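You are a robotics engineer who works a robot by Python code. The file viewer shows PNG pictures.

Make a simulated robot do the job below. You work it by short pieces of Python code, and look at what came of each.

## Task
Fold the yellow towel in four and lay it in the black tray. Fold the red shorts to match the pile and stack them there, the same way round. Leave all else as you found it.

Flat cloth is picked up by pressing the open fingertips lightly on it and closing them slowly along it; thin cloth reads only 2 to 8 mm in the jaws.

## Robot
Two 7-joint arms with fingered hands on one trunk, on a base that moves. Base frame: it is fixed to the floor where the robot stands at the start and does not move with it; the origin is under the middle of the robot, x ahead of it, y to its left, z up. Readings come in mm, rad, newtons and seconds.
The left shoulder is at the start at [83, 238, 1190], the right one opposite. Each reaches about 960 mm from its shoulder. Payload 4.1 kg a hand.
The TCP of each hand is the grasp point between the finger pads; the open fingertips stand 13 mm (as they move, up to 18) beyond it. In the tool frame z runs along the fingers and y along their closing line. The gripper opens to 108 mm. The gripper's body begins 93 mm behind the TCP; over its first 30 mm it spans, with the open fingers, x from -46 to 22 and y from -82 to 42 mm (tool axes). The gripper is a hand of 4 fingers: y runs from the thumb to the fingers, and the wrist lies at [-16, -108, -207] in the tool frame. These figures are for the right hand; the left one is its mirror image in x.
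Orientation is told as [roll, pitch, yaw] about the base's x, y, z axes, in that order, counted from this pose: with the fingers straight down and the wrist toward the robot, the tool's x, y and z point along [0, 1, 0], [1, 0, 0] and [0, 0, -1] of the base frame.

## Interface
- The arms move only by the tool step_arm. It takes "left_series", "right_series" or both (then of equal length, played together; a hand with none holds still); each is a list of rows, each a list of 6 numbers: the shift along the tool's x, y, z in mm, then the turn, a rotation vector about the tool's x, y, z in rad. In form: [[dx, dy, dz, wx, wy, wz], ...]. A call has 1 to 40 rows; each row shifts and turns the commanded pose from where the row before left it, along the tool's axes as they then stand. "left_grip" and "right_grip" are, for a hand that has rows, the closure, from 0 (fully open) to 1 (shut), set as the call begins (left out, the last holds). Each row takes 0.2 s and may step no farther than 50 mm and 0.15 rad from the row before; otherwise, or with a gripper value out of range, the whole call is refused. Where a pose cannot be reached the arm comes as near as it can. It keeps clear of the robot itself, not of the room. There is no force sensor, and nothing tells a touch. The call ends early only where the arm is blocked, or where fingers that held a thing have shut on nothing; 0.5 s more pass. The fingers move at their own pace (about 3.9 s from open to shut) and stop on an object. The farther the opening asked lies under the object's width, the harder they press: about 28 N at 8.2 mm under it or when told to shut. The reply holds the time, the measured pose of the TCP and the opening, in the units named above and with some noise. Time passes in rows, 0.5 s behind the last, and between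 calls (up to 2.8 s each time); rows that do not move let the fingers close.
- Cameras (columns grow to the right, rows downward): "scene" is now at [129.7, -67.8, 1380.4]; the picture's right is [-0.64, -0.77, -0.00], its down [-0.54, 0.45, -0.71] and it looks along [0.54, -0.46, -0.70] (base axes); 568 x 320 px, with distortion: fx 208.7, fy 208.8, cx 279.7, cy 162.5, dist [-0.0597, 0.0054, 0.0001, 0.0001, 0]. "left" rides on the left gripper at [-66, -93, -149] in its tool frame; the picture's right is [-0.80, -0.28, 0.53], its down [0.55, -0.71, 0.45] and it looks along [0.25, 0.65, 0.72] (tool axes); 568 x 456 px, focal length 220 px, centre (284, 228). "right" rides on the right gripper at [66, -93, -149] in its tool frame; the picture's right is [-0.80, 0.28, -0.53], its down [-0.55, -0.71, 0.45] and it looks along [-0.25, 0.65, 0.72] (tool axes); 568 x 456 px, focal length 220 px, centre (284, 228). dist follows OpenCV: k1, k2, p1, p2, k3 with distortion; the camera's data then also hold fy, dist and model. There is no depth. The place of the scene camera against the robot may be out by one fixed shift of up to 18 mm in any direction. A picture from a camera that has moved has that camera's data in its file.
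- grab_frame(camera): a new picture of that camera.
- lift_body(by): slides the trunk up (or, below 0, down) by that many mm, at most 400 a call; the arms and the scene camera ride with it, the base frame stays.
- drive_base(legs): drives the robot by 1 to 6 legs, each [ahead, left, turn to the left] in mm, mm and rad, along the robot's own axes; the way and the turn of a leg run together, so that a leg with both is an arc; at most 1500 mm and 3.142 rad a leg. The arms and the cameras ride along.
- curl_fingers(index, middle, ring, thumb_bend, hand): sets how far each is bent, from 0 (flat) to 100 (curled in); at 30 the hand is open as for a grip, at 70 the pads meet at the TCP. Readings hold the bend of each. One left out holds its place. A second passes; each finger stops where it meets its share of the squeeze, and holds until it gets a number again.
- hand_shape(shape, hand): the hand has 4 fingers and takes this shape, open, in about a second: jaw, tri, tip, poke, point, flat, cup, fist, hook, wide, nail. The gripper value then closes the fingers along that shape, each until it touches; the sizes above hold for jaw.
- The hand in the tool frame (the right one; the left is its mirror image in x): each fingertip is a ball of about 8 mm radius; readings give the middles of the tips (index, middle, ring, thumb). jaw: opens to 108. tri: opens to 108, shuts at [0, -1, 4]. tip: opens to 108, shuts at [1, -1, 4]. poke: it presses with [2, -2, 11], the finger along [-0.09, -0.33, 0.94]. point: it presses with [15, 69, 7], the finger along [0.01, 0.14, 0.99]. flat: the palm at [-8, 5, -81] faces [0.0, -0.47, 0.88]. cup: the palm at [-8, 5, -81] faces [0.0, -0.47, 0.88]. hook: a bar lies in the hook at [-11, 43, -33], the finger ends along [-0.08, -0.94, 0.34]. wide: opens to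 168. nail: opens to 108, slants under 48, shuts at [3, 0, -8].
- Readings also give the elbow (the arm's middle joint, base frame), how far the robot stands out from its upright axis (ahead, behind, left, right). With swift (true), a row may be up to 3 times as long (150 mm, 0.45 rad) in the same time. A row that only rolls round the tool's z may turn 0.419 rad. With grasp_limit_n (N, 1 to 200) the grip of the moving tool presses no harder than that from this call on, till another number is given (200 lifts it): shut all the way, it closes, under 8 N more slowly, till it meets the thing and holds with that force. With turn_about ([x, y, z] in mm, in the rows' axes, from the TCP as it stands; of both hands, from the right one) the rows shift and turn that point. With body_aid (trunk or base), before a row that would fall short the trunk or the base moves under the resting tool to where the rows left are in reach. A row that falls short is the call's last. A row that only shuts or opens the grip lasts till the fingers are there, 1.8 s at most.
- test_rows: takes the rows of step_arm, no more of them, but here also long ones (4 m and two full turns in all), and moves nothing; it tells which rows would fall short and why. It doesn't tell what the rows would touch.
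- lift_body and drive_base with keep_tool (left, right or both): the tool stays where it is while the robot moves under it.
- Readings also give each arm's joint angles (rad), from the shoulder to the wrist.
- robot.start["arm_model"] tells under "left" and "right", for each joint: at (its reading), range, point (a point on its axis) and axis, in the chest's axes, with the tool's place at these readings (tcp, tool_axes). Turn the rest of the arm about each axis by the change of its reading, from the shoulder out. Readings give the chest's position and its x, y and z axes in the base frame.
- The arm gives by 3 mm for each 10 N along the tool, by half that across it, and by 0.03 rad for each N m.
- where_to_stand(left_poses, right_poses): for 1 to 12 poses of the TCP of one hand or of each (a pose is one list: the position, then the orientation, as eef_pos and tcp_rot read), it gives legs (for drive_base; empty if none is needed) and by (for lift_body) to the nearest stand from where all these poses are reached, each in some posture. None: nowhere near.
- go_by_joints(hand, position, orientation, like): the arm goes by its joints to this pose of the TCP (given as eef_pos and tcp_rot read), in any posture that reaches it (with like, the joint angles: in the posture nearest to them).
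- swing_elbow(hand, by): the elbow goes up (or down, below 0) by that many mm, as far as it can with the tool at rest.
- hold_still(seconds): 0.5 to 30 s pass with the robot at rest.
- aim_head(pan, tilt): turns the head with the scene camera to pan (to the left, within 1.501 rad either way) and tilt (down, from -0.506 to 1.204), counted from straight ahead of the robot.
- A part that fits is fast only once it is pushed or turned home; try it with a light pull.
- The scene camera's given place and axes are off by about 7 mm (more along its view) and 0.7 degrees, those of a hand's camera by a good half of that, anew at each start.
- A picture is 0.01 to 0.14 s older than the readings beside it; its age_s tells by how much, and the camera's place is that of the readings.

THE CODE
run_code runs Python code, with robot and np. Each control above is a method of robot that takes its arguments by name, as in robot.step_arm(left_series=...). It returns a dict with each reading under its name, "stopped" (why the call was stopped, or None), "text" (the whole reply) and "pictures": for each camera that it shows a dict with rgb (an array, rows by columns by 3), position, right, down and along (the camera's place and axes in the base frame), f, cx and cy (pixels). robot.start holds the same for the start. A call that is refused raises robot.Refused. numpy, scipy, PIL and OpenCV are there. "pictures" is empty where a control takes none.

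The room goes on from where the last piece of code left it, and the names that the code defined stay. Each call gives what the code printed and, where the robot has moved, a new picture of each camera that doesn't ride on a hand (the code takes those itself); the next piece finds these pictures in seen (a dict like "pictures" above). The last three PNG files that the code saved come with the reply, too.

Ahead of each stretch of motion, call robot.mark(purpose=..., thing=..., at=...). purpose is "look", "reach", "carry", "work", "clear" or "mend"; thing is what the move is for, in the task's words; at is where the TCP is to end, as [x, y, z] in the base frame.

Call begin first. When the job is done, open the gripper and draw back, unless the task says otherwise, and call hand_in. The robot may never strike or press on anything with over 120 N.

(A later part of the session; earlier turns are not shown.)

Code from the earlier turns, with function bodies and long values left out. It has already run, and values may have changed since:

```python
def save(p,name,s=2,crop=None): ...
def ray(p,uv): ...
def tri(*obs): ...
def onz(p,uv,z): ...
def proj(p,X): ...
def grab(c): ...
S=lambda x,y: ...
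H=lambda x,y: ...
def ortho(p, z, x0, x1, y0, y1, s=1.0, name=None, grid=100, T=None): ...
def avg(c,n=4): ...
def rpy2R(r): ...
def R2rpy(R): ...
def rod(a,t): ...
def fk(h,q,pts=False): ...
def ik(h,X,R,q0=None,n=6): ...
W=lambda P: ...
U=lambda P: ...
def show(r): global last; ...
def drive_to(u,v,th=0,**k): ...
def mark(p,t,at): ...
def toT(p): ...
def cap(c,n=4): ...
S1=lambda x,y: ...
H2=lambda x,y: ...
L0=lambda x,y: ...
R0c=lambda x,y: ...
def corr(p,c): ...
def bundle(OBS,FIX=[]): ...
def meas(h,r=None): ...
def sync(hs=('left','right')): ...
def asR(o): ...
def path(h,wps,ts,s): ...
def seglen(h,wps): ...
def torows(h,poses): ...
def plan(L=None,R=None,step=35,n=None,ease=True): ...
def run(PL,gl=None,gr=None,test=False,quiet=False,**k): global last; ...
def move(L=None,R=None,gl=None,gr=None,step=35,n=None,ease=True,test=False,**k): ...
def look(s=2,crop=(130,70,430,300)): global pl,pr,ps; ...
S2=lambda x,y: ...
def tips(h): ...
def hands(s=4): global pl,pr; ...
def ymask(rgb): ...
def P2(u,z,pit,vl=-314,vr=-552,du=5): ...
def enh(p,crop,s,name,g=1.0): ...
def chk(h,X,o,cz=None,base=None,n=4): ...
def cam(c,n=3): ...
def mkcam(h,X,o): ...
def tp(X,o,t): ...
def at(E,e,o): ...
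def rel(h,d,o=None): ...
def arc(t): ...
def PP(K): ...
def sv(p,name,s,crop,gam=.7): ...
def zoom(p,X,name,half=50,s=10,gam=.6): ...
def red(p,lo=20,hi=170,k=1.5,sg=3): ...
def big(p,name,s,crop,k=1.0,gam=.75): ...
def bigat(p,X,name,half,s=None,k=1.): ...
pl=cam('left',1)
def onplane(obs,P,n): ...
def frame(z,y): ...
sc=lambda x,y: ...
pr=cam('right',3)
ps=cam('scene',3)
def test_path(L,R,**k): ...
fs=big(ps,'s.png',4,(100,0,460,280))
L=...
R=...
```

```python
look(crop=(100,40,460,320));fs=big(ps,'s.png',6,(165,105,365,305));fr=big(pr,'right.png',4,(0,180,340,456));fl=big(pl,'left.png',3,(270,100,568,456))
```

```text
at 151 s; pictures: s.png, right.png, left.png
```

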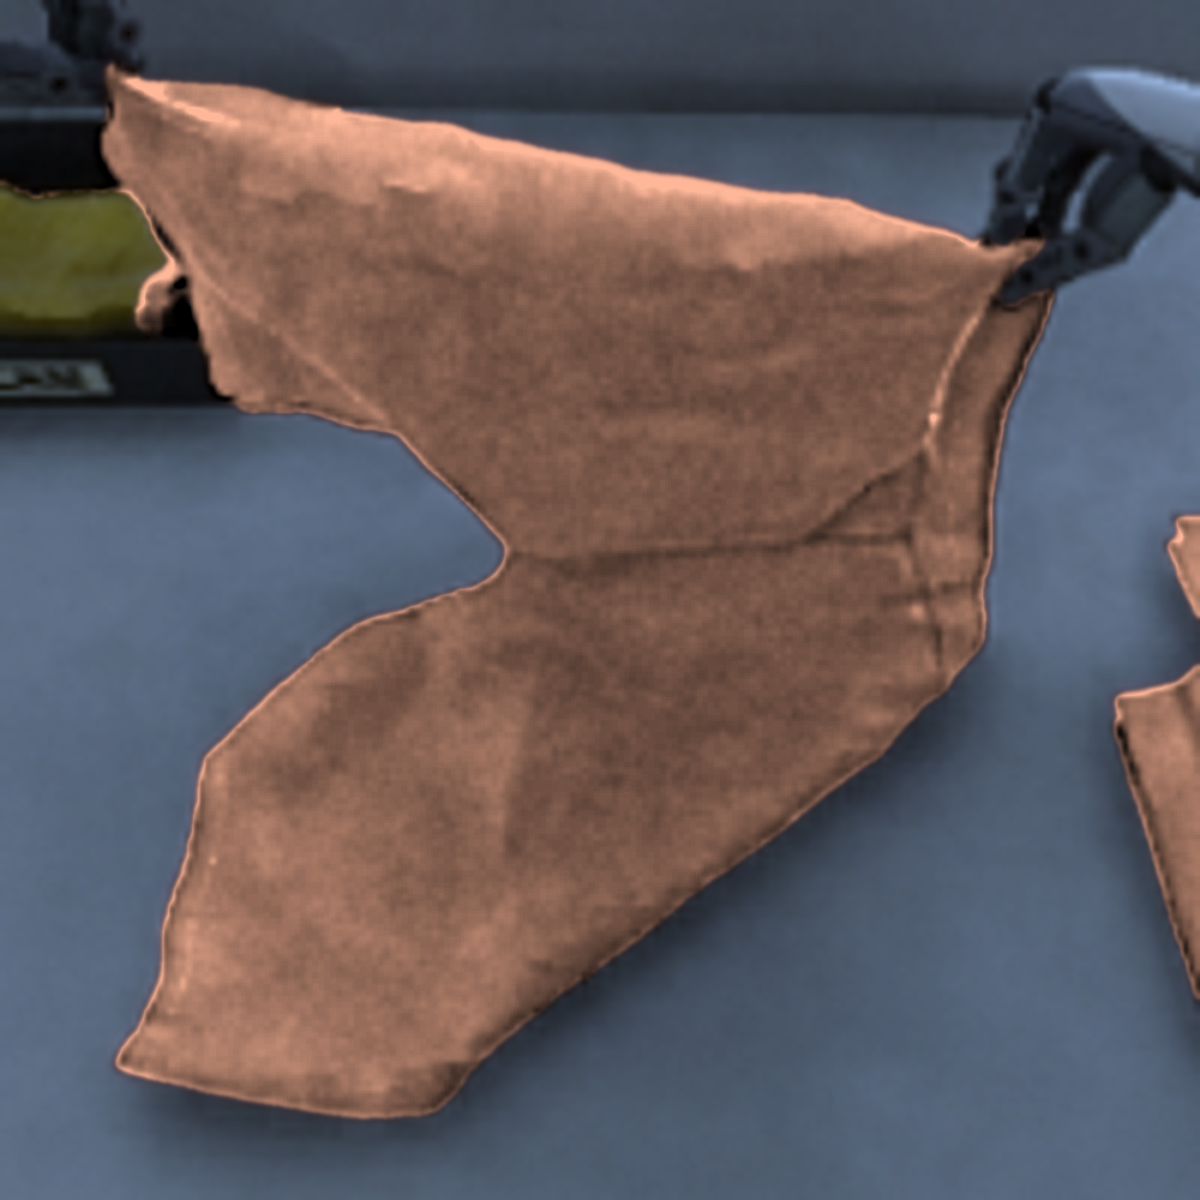

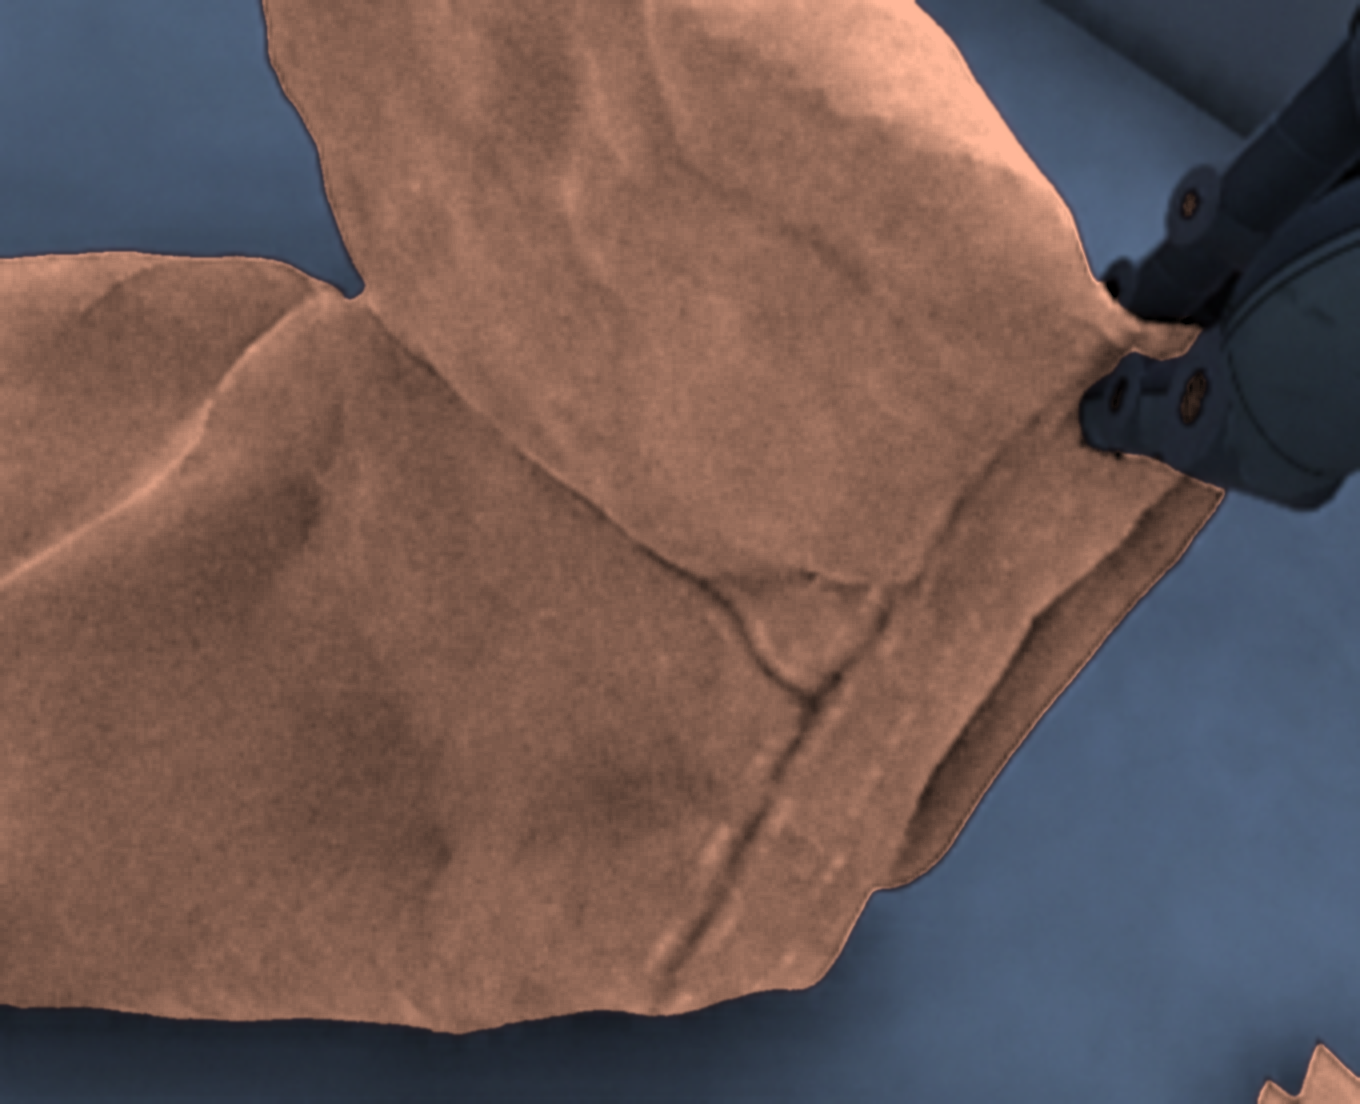

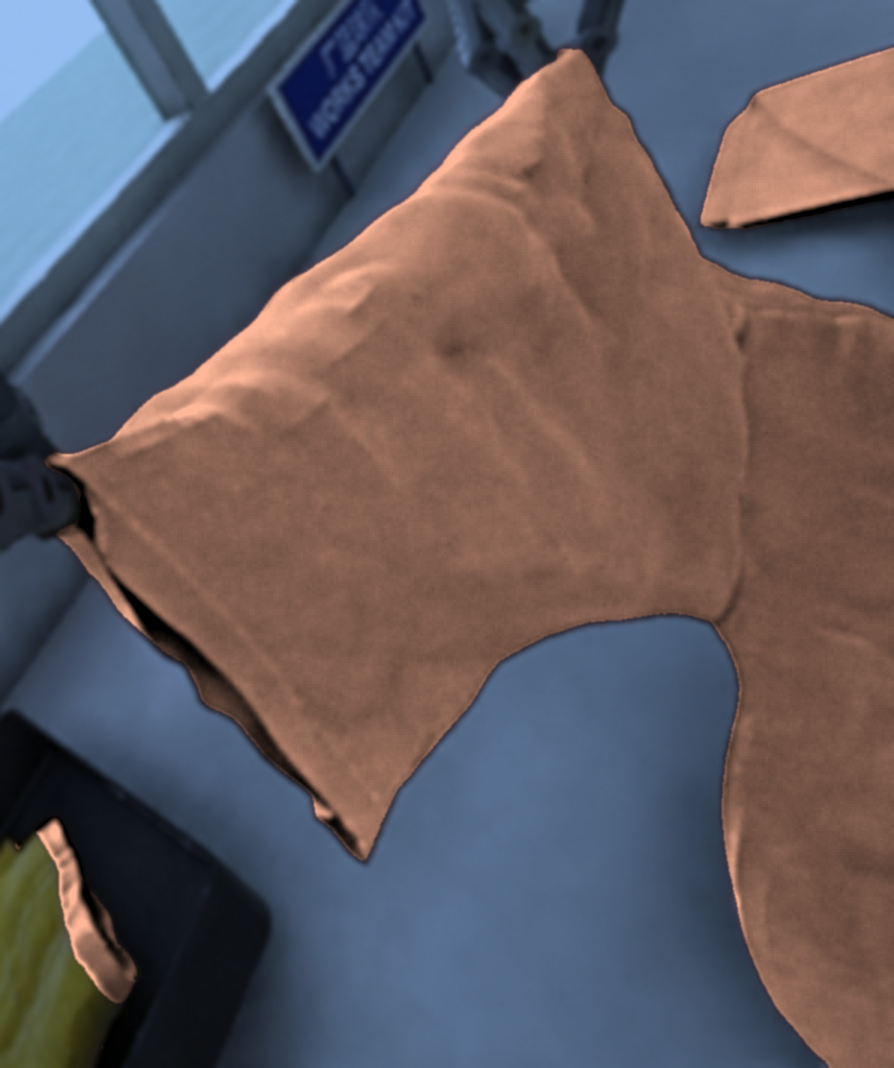

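```python
mark('mend','red shorts',[860,-1060,1165])
r=move(L=[([880,-645,1215],[0,-.5,-.7])],R=[([860,-1063,1165],[.35,-.25,.4])],step=25)
look(crop=(100,40,460,320));fs=big(ps,'s.png',5,(145,75,385,315));fr=big(pr,'right.png',3,(0,80,340,456));fl=big(pl,'left.png',3,(270,100,568,456))
```

```text
stopped None t 153.3 base [ 361.7 -874.8] 0.006 chest [ 364.8 -877.3 1286.1]
left [ 880.3 -645.5 1214.8] [ 0.002 -0.499 -0.704] w 0.0 bend [66.0, 70.0, 71.0, 70.0] q [ 1.07  1.81 -1.23  2.5   0.48 -0.26  1.2 ] elb [ 497.1 -272.6 1393. ]
right [  860.7 -1062.6  1164.2] [ 0.349 -0.244  0.396] w 0.0 bend [70.0, 71.0, 72.0, 70.0] q [ 2.18  1.61 -2.57  2.43 -0.07 -0.22  2.17] elb [  564.4 -1441.   1469. ]
  err left [ 0.3 -0.5 -0.2] [ 0.002 -0.    -0.003] w 0.0 [66.0, 70.0, 71.0, 70.0]
  err right [ 0.7  0.4 -0.8] [-0.003  0.005 -0.005] w 0.0 [70.0, 71.0, 72.0, 70.0]
at 155 s; pictures: scene, s.png, right.png, left.png
```

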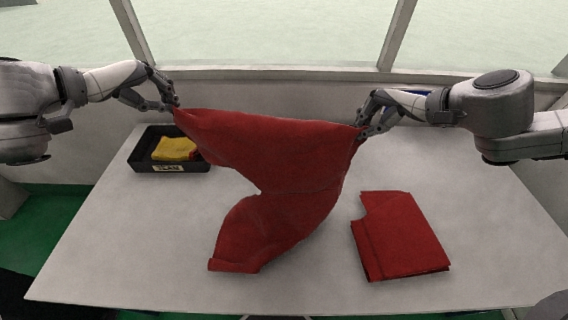

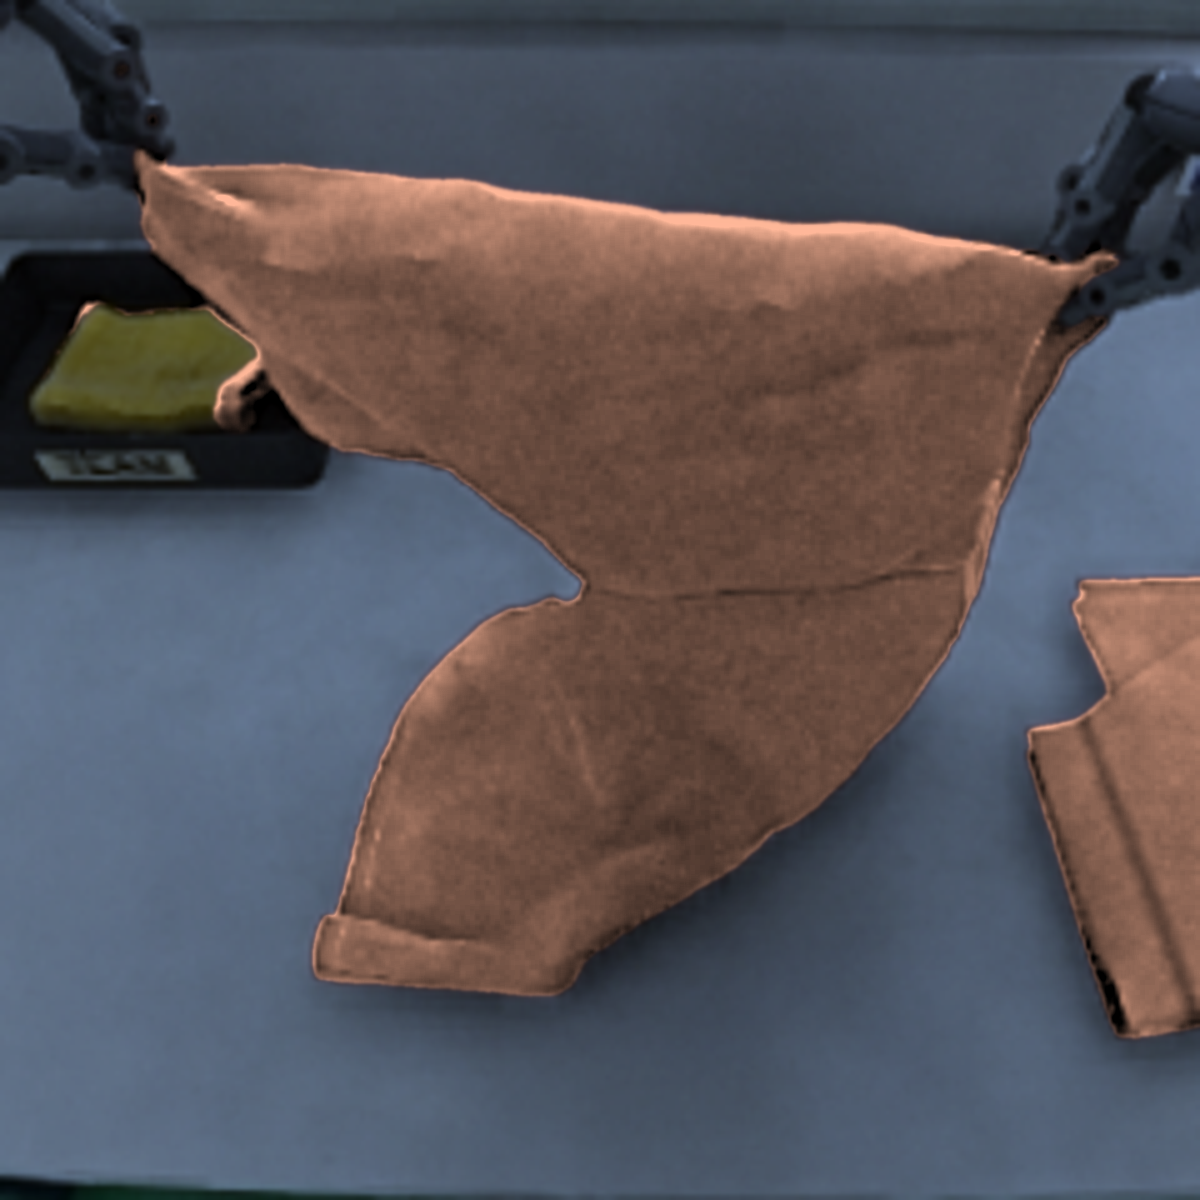

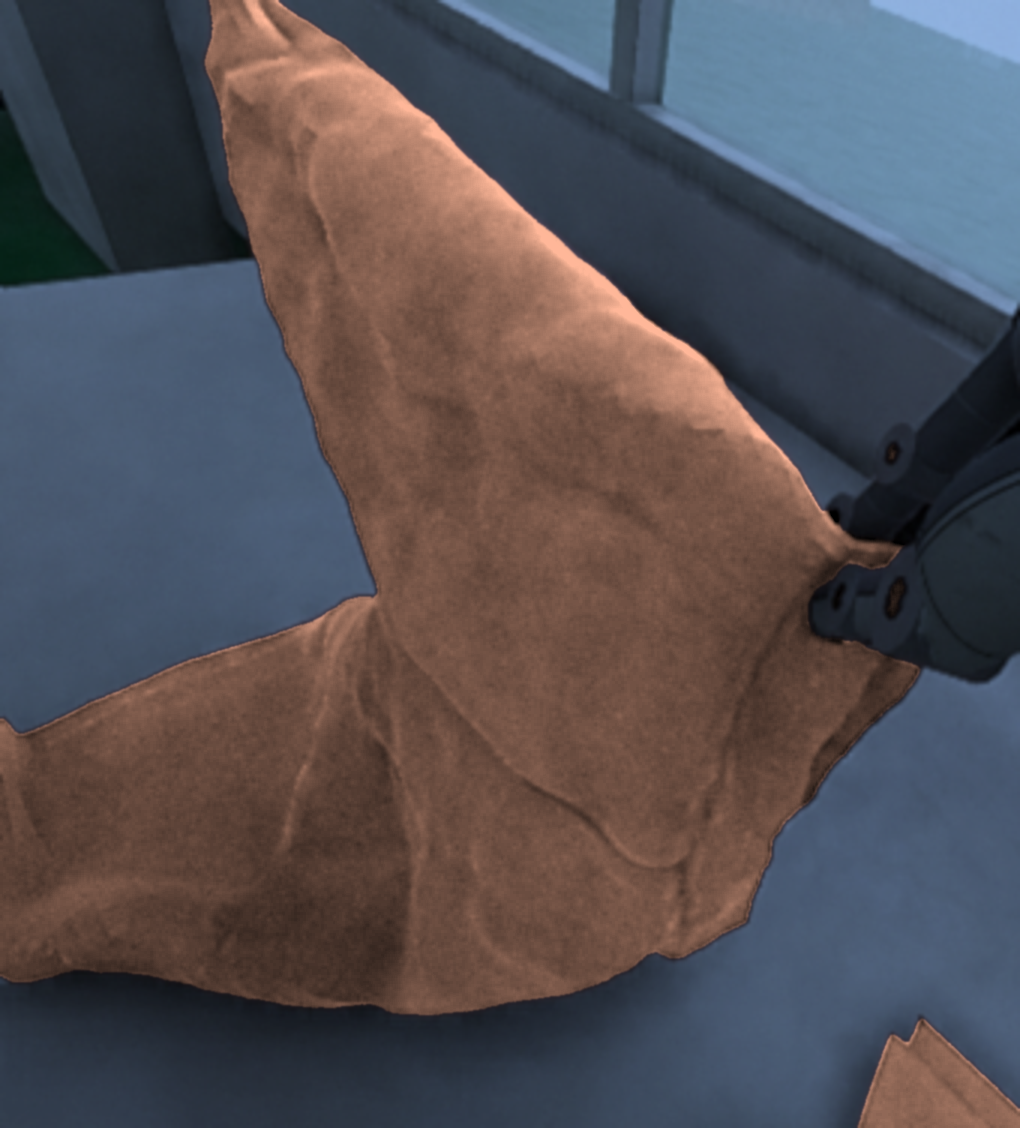

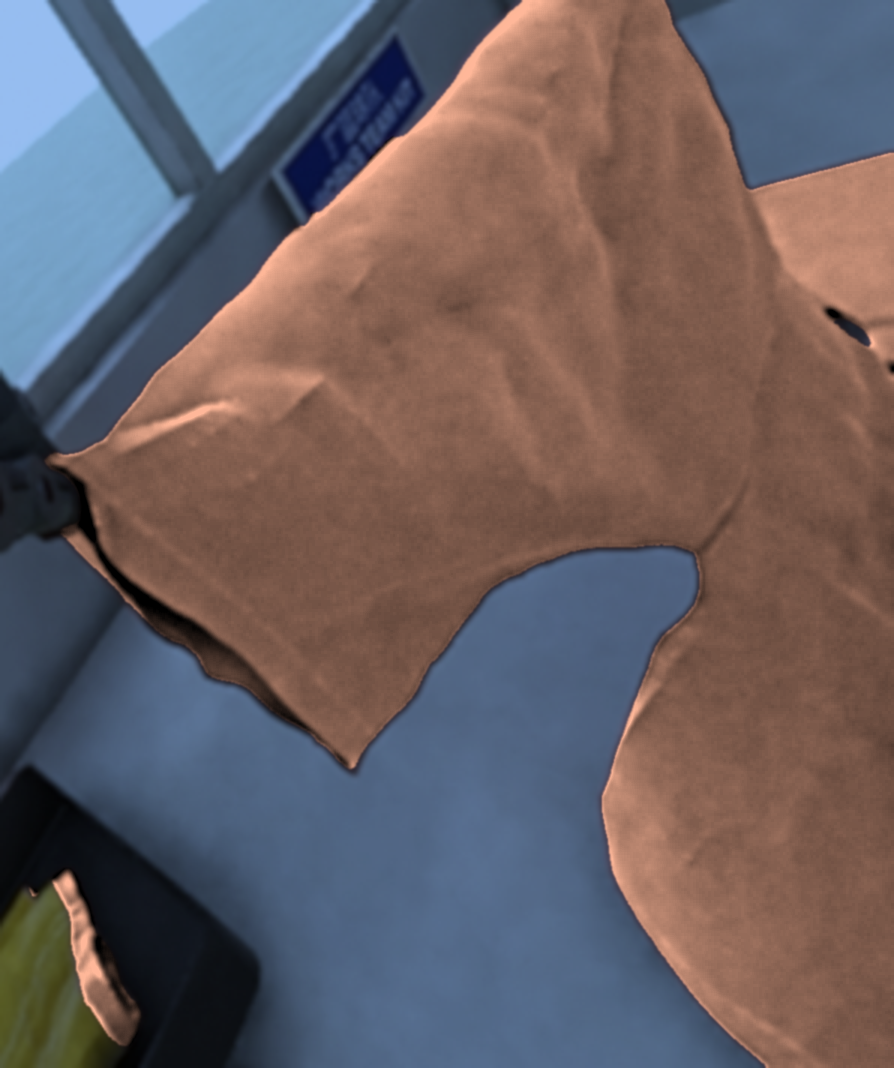

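```python
L=[([900,-640,1260],[0,-.45,.4])];R=[([890,-1062,1180],[.2,-.3,-.4])]
test_path(L,R,step=35);chk('left',*L[0]);chk('right',*R[0])
```

```text
left hand would fall short: row 5, 6, 7, 8, 9, 10, 11, 12 (row 5: joint 3, 4 at its end (1 is at the shoulder); short by 4.0 mm and 0.087 rad; another posture of the arm reaches the last pose; with body_aid the robot looks for a place from which the rows are in reach)
right hand would fall short: row 4, 5, 6, 7, 8, 9, 10, 11 (row 4: joint 3, 4 at its end (1 is at the shoulder); short by 2.0 mm and 0.07 rad; another posture of the arm reaches the last pose; with body_aid the robot looks for a place from which the rows are in reach)
left fingertips at the last pose, as now bent (base frame): [[843.0, -731.0, 1261.0], [834.0, -720.0, 1261.0], [825.0, -705.0, 1261.0], [829.0, -734.0, 1258.0]]
right fingertips at the last pose, as now bent (base frame): [[782.0, -1141.0, 1178.0], [775.0, -1158.0, 1174.0], [764.0, -1173.0, 1174.0], [769.0, -1144.0, 1173.0]]
left [900, -640, 1260] [ 0.   -0.45  0.4 ] 4.4 [-1.15  2.46  1.34  2.51  0.83 -1.64  2.07] elb [ 633. -378. 1474.] wr [ 726. -699. 1401.]
right [890, -1062, 1180] [ 0.2 -0.3 -0.4] 14.1 [-1.15  2.53  1.12  2.51  0.69 -1.37  2.36] elb [  653. -1354.  1473.] wr [  734. -1049.  1341.]
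at 155 s; pictures: scene
```

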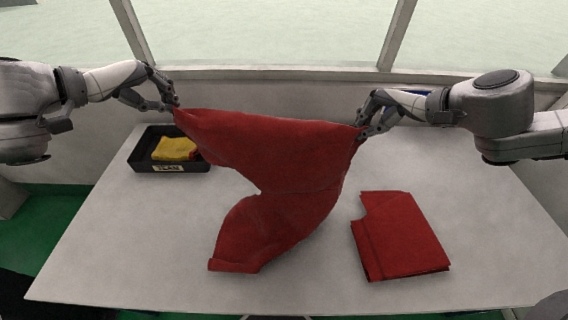

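```python
L=[([905,-642,1300],[0,-.45,-.35]),([910,-640,1350],[0,-.45,.35])];R=[([900,-1062,1235],[.3,-.25,.2]),([905,-1060,1265],[.2,-.3,-.35])]
test_path(L,R,step=35);chk('left',*L[-1]);chk('right',*R[-1])
```

```text
left hand would fall short: row 6, 8, 10 (row 6: joint 3, 4 at its end (1 is at the shoulder); short by 11.0 mm and 0.105 rad; another posture of the arm reaches the last pose; with body_aid the robot looks for a place from which the rows are in reach)
right hand would fall short: row 7, 8, 9, 10 (row 7: joint 3, 4 at its end (1 is at the shoulder); short by 5.0 mm and 0.07 rad; another posture of the arm reaches the last pose; with body_aid the robot looks for a place from which the rows are in reach)
left fingertips at the last pose, as now bent (base frame): [[853.0, -733.0, 1351.0], [845.0, -721.0, 1351.0], [836.0, -706.0, 1351.0], [839.0, -735.0, 1348.0]]
right fingertips at the last pose, as now bent (base frame): [[797.0, -1140.0, 1263.0], [791.0, -1158.0, 1259.0], [780.0, -1173.0, 1258.0], [784.0, -1144.0, 1258.0]]
left [910, -640, 1350] [ 0.   -0.45  0.35] 0.0 [-0.58  2.45  1.    2.43  1.1  -1.37  1.95] elb [ 561. -397. 1555.] wr [ 728. -689. 1489.]
right [905, -1060, 1265] [ 0.2  -0.3  -0.35] 0.0 [-0.74  2.48  0.96  2.49  0.94 -1.18  2.23] elb [  592. -1348.  1540.] wr [  733. -1058.  1424.]
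at 155 s; pictures: scene
```

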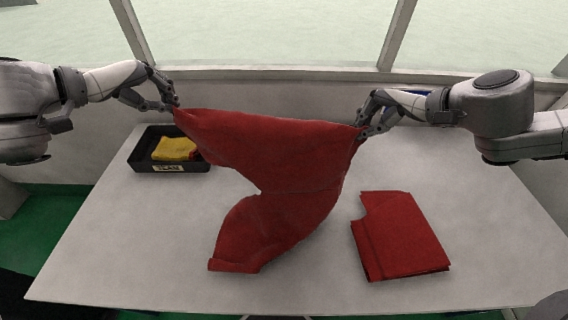

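```python
L=[([935,-642,1240],[0,-.45,-.4]),([985,-640,1255],[0,-.35,.45])];R=[([920,-1062,1172],[.3,-.2,.2]),([970,-1060,1175],[.15,-.15,-.45])]
test_path(L,R,step=35)
L2=L+[([1090,-642,1190],[0,-.35,.45]),([1170,-650,1040],[0,-.3,.3]),([1225,-660,830],[0,-.25,0])];R2=R+[([1060,-1058,1125],[.15,-.1,-.4]),([1090,-1058,985],[.15,0,-.3]),([1095,-1060,830],[.15,.15,0])]
test_path(L2,R2,step=35)
```

```text
every row is in reach
left fingertips at the last pose, as now bent (base frame): [[927.0, -739.0, 1255.0], [918.0, -729.0, 1255.0], [908.0, -714.0, 1255.0], [914.0, -743.0, 1253.0]]
right fingertips at the last pose, as now bent (base frame): [[862.0, -1148.0, 1172.0], [854.0, -1164.0, 1169.0], [841.0, -1178.0, 1170.0], [849.0, -1150.0, 1169.0]]
every row is in reach
left fingertips at the last pose, as now bent (base frame): [[1163.0, -790.0, 828.0], [1159.0, -776.0, 829.0], [1157.0, -759.0, 830.0], [1149.0, -787.0, 828.0]]
right fingertips at the last pose, as now bent (base frame): [[982.0, -1158.0, 827.0], [980.0, -1176.0, 823.0], [976.0, -1194.0, 824.0], [970.0, -1165.0, 827.0]]
at 155 s; pictures: scene
```

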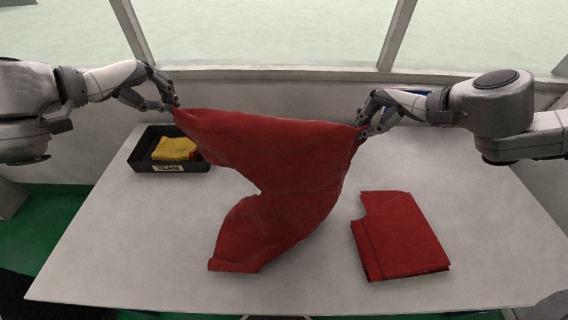

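```python
r=move(L=L,R=R,step=32)
look(crop=(100,40,460,320));fs=big(ps,'s.png',5,(145,55,385,295));fr=big(pr,'right.png',2.5,(0,0,450,456));fl=big(pl,'left.png',2.5,(120,0,568,456))
```

```text
stopped None t 157.8 base [ 361.7 -874.8] 0.006 chest [ 366.5 -877.1 1284.8]
left [ 984.9 -640.7 1254.6] [ 0.002 -0.353  0.451] w 0.0 bend [65.0, 70.0, 71.0, 70.0] q [ 1.52  1.18 -1.27  2.35  0.82 -1.82  1.84] elb [ 715.2 -376.5 1384. ]
right [  970.7 -1059.5  1174.9] [ 0.15  -0.155 -0.452] w 0.0 bend [70.0, 71.0, 72.0, 70.0] q [ 2.1   1.14 -2.13  2.39  0.88 -1.22  2.34] elb [  699.8 -1323.2  1514. ]
  err left [-0.1 -0.7 -0.4] [ 0.003 -0.002  0.002] w 0.0 [65.0, 70.0, 71.0, 70.0]
  err right [ 0.7  0.5 -0.1] [-0.002 -0.004 -0.002] w 0.0 [70.0, 71.0, 72.0, 70.0]
at 158 s; pictures: scene, s.png, right.png, left.png
```

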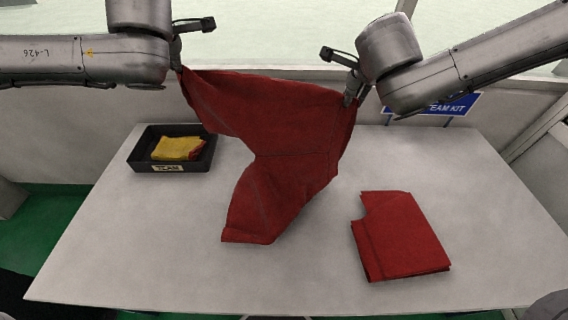

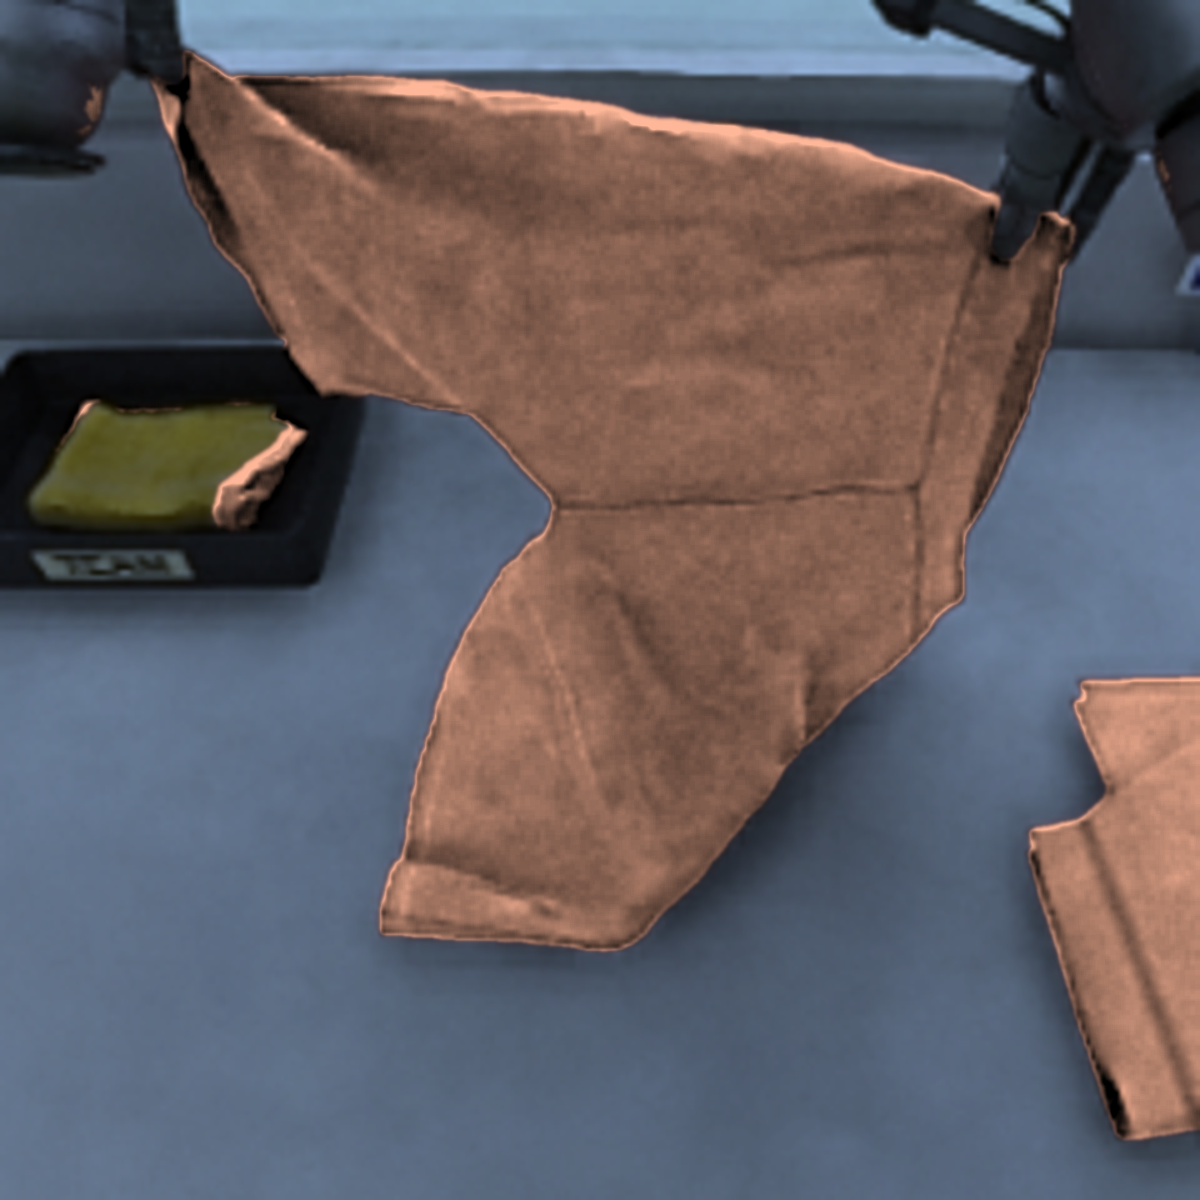

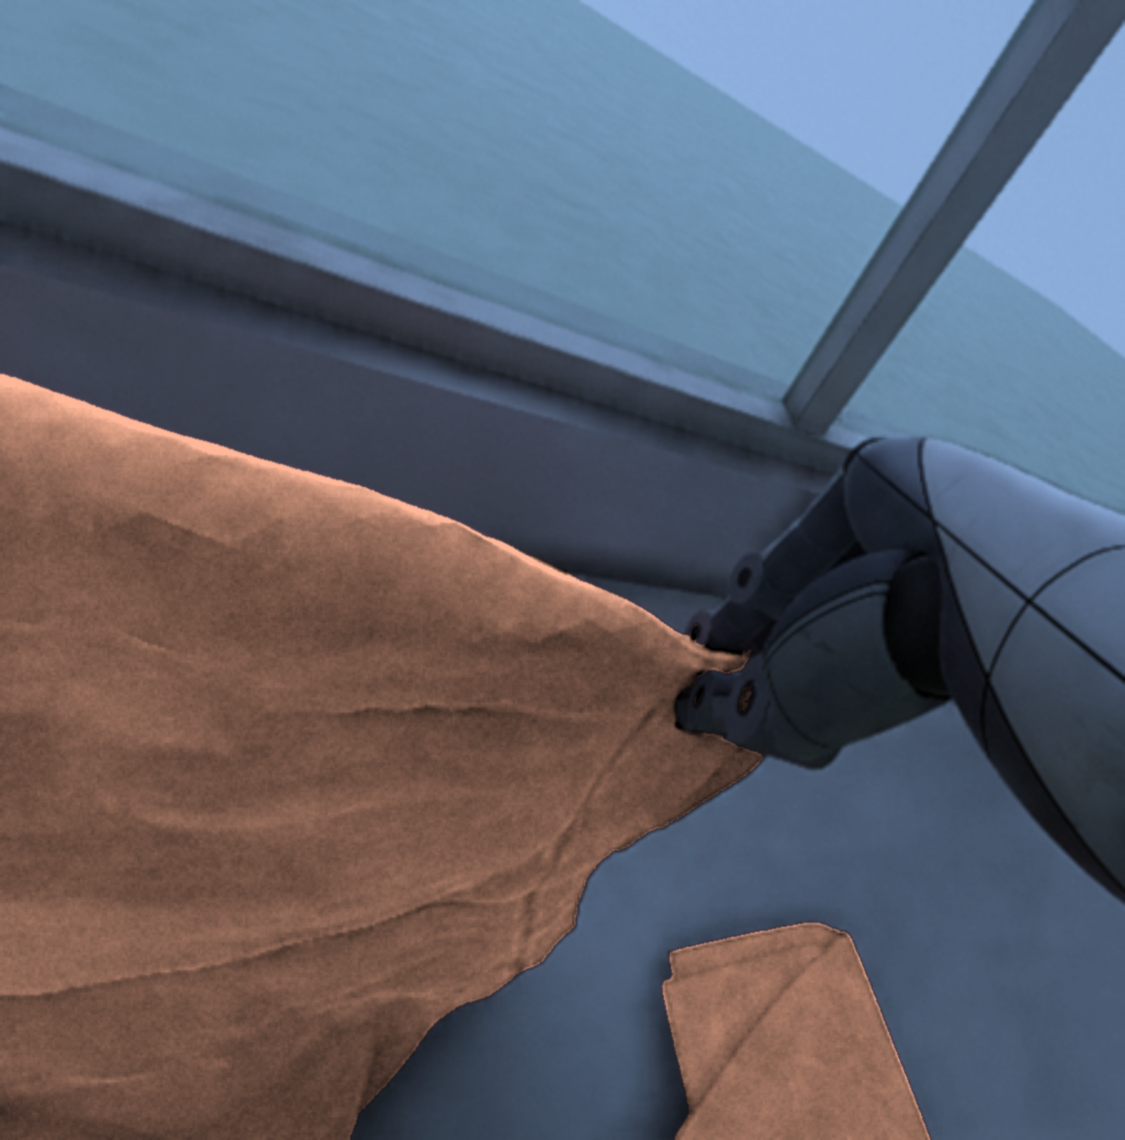

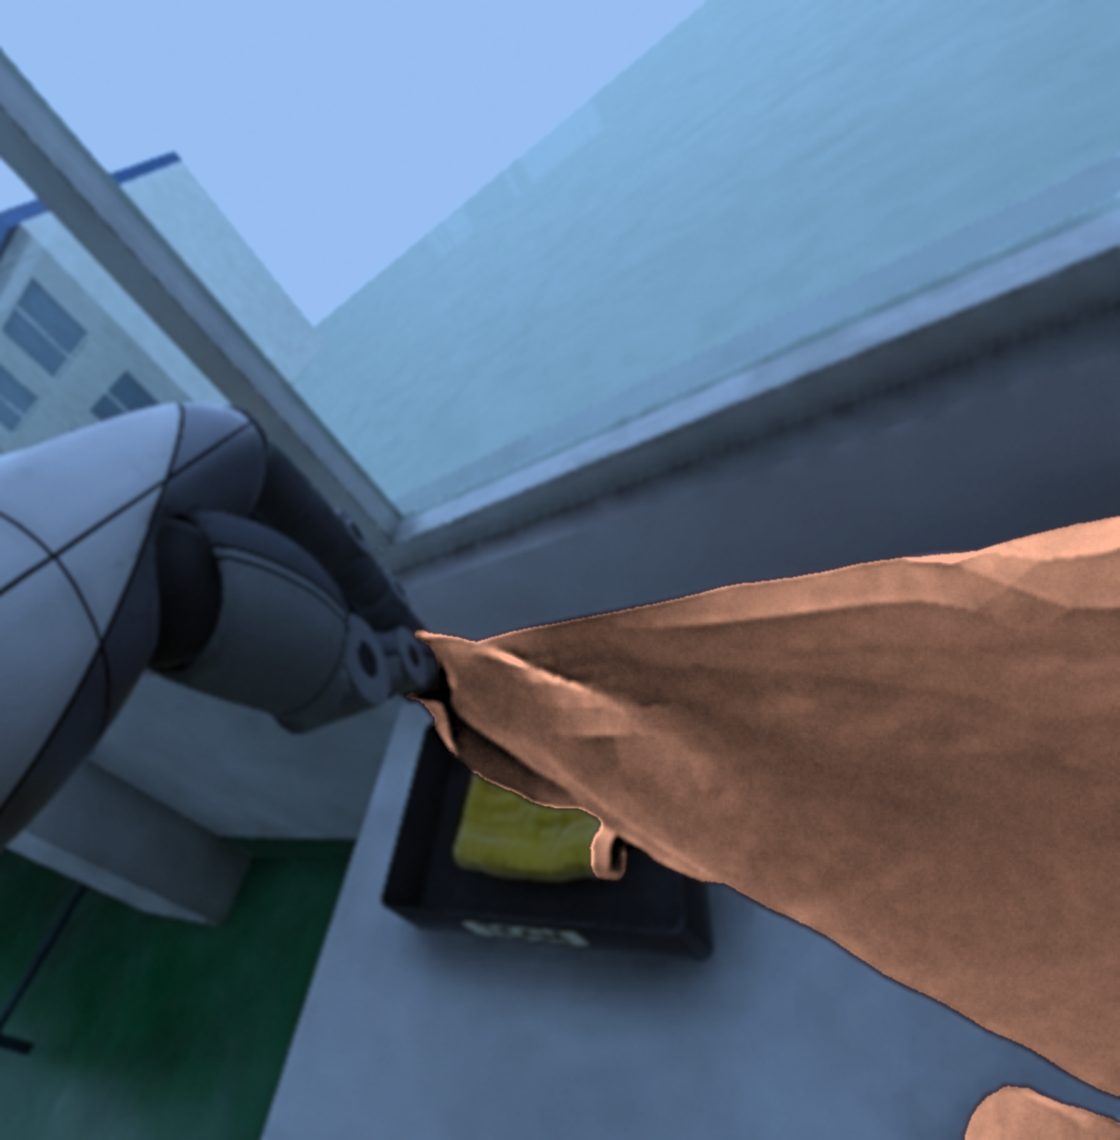

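```python
L=[([1080,-610,1400],[0,-.55,0]),([1215,-560,1445],[0,-.7,-.3])];R=[([1075,-1022,1295],[.25,-.35,-.1]),([1215,-972,1330],[.3,-.5,.15])]
L2=[([1170,-568,1375],[0,-.6,-.35]),([1060,-605,1265],[0,-.55,-.5]),([925,-645,1150],[0,-.5,-.65])]
R2=[([1170,-980,1260],[.3,-.45,.2]),([1060,-1017,1150],[.3,-.4,.3]),([935,-1057,1035],[.3,-.35,.35])]
test_path(L+L2,R+R2,step=35)
```

```text
every row is in reach
left fingertips at the last pose, as now bent (base frame): [[861.0, -751.0, 1151.0], [866.0, -738.0, 1151.0], [874.0, -722.0, 1151.0], [852.0, -742.0, 1148.0]]
right fingertips at the last pose, as now bent (base frame): [[820.0, -1138.0, 1034.0], [826.0, -1154.0, 1028.0], [830.0, -1172.0, 1026.0], [813.0, -1148.0, 1028.0]]
at 158 s; pictures: scene
```

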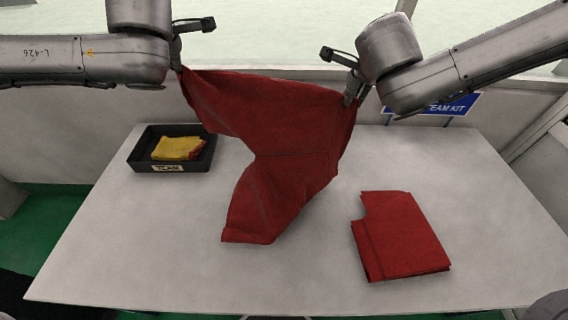

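```python
mark('mend','red shorts',[1215,-560,1445])
r=move(L=L,R=R,step=25)
robot.hold_still(seconds=2)
look(crop=(100,0,460,280));fs=big(ps,'s.png',6,(165,0,365,200));fr=big(pr,'right.png',2.5,(0,0,450,456));fl=big(pl,'left.png',2.5,(120,0,568,456))
```

```text
stopped None t 162.8 base [ 361.7 -874.8] 0.006 chest [ 368.  -876.7 1285.5]
left [1216.2 -561.  1444.2] [ 0.007 -0.698 -0.297] w 0.0 bend [66.0, 70.0, 71.0, 70.0] q [ 1.59  1.21 -1.14  1.45  1.19 -0.59  0.58] elb [ 707.1 -376.3 1407. ]
right [1216.1 -970.9 1329.3] [ 0.3   -0.497  0.151] w 0.0 bend [70.0, 71.0, 72.0, 70.0] q [ 1.97  0.96 -1.98  1.52  0.77 -0.3   1.74] elb [  755.7 -1271.1  1484. ]
  err left [ 1.2 -1.  -0.8] [0.006 0.    0.008] w 0.0 [66.0, 70.0, 71.0, 70.0]
  err right [ 1.1  1.1 -0.7] [-0.     0.003  0.001] w 0.0 [70.0, 71.0, 72.0, 70.0]
at 170 s; pictures: scene, s.png, right.png, left.png
```

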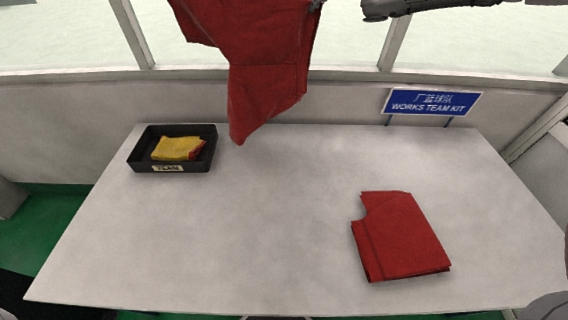

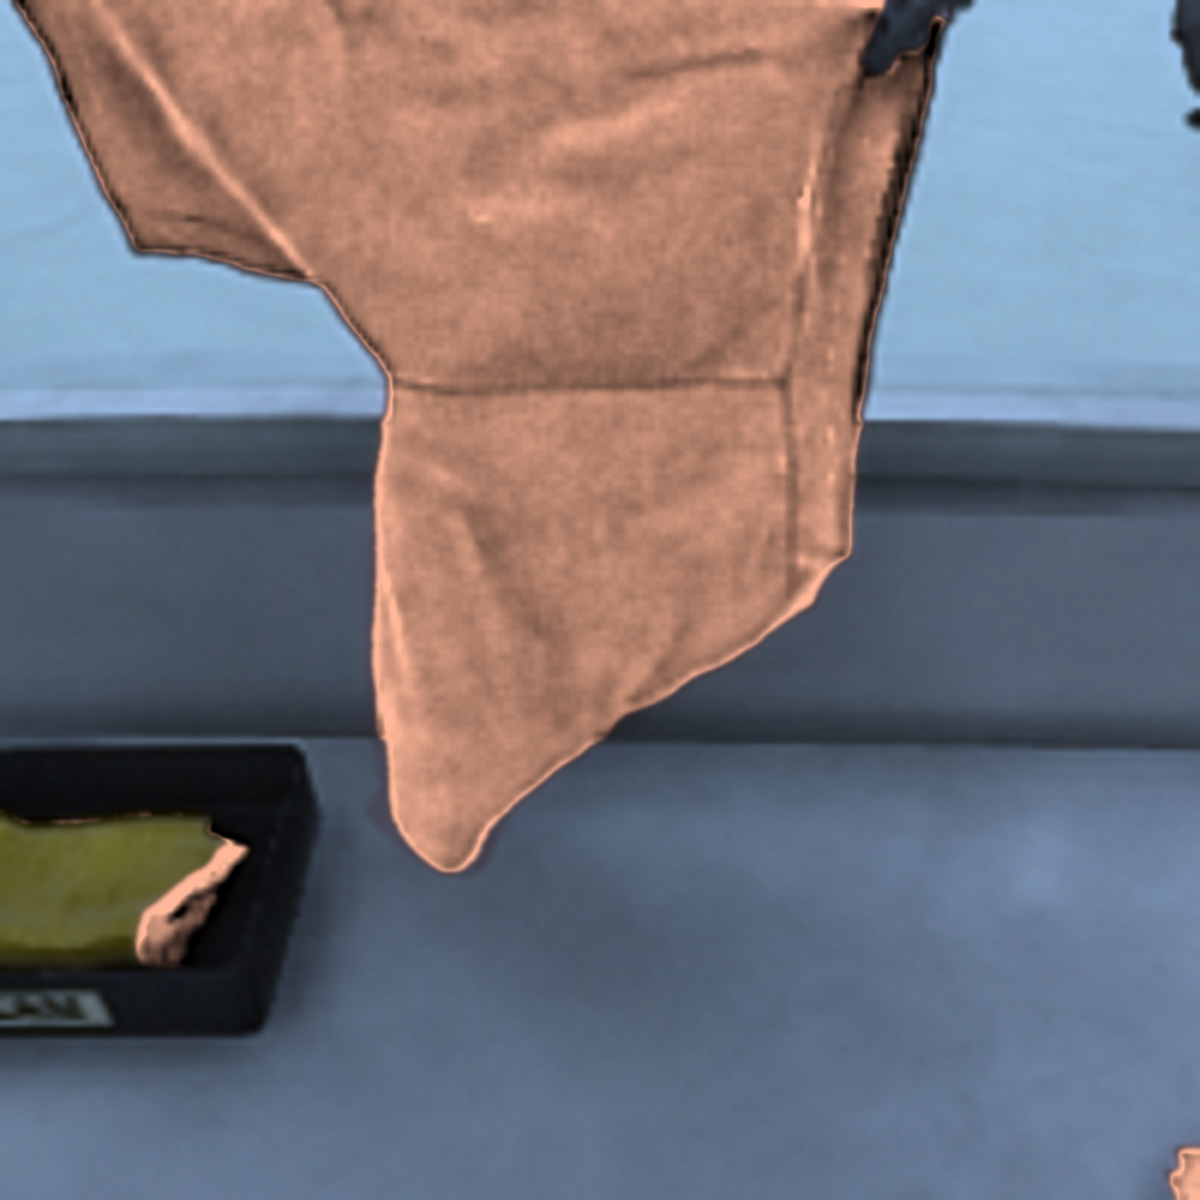

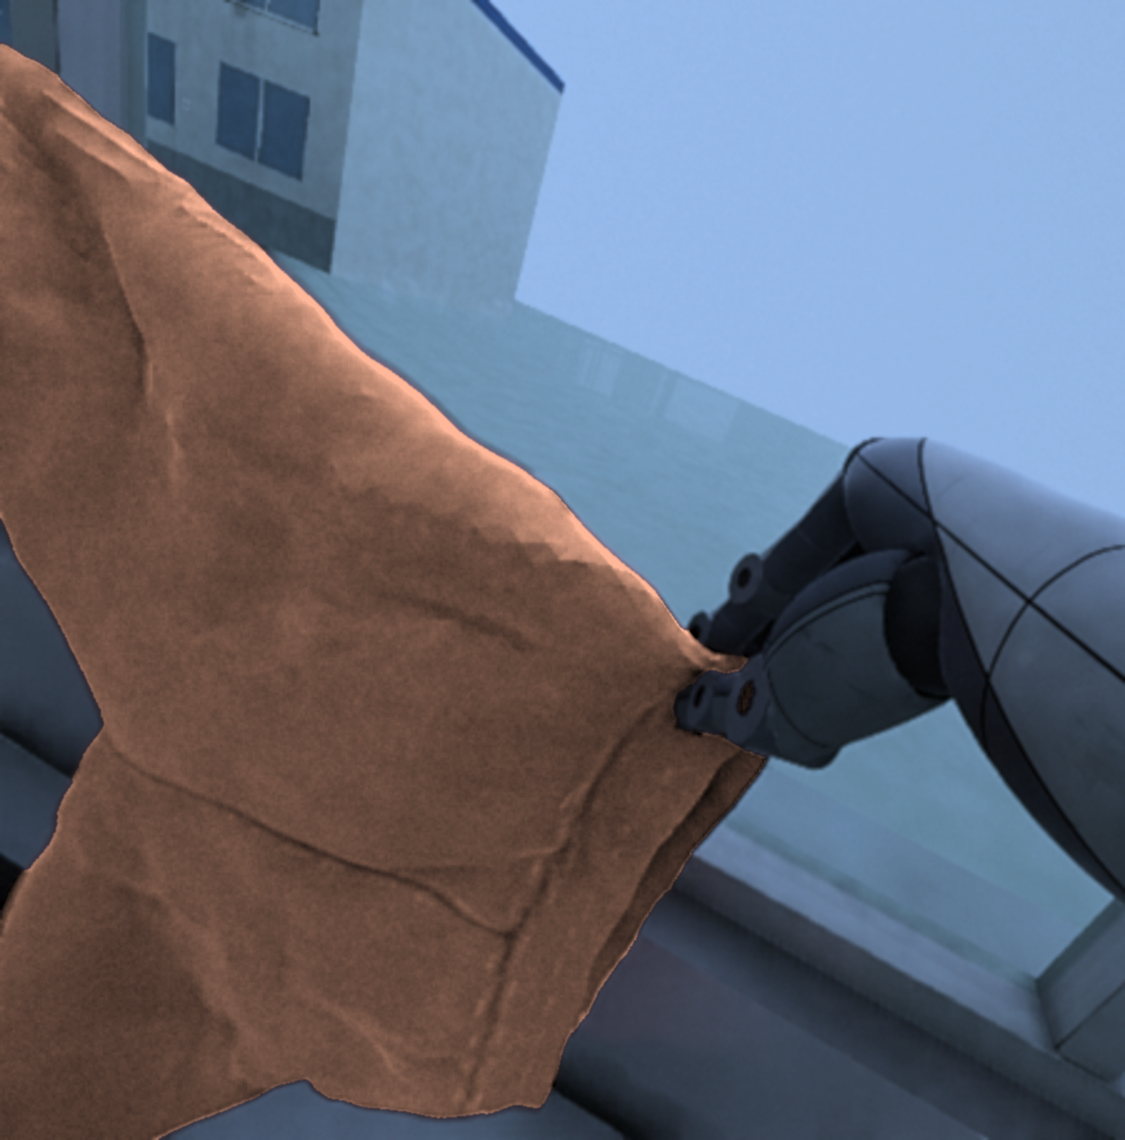

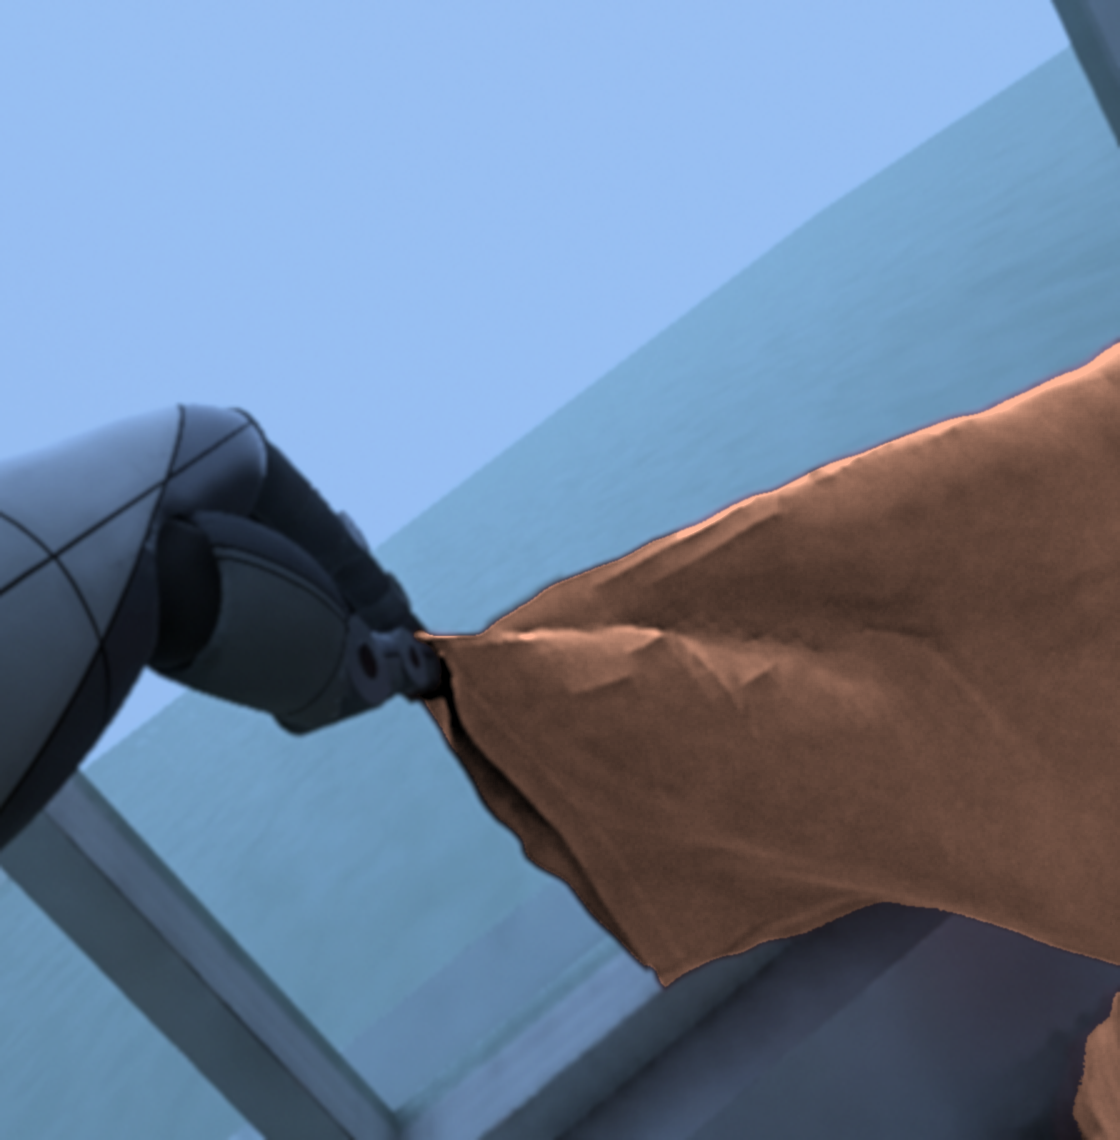

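```python
K=[(1215,-690,1440,-.7,-.3,-.5,.15),(1180,-690,1385,-.65,-.35,-.48,.2),(1075,-675,1300,-.55,-.5,-.4,.3),(925,-660,1175,-.5,-.65,-.35,.35)]
L=[([u,v,z],[0,a,b]) for u,v,z,a,b,c,d in K];R=[([u,v-412,z-115],[.3,c,d]) for u,v,z,a,b,c,d in K]
mark('work','red shorts',[600,-660,900])
r=move(L=L,R=R,step=28)
look(crop=(100,0,460,280));fs=big(ps,'s.png',6,(165,70,365,270));fr=big(pr,'right.png',2.5,(0,0,450,456));fl=big(pl,'left.png',2.5,(120,0,568,456))
```

```text
stopped None t 176.1 base [ 361.7 -874.8] 0.006 chest [ 365.3 -877.4 1285.3]
left [ 925.6 -661.9 1174.6] [-0.004 -0.497 -0.646] w 0.0 bend [65.0, 70.0, 71.0, 70.0] q [ 0.85  1.58 -1.02  2.42  0.47 -0.44  1.15] elb [ 555.6 -273.5 1325. ]
right [  925.4 -1072.   1059.7] [ 0.304 -0.346  0.348] w 0.0 bend [70.0, 71.0, 72.0, 70.0] q [ 1.03  1.48 -1.54  2.27 -0.08 -0.42  1.89] elb [  607.  -1463.7  1312. ]
  err left [ 0.6 -1.9 -0.4] [-0.001  0.005  0.003] w 0.0 [65.0, 70.0, 71.0, 70.0]
  err right [ 0.4 -0.  -0.3] [ 0.002  0.005 -0.001] w 0.0 [70.0, 71.0, 72.0, 70.0]
at 176 s; pictures: scene, s.png, right.png, left.png
```

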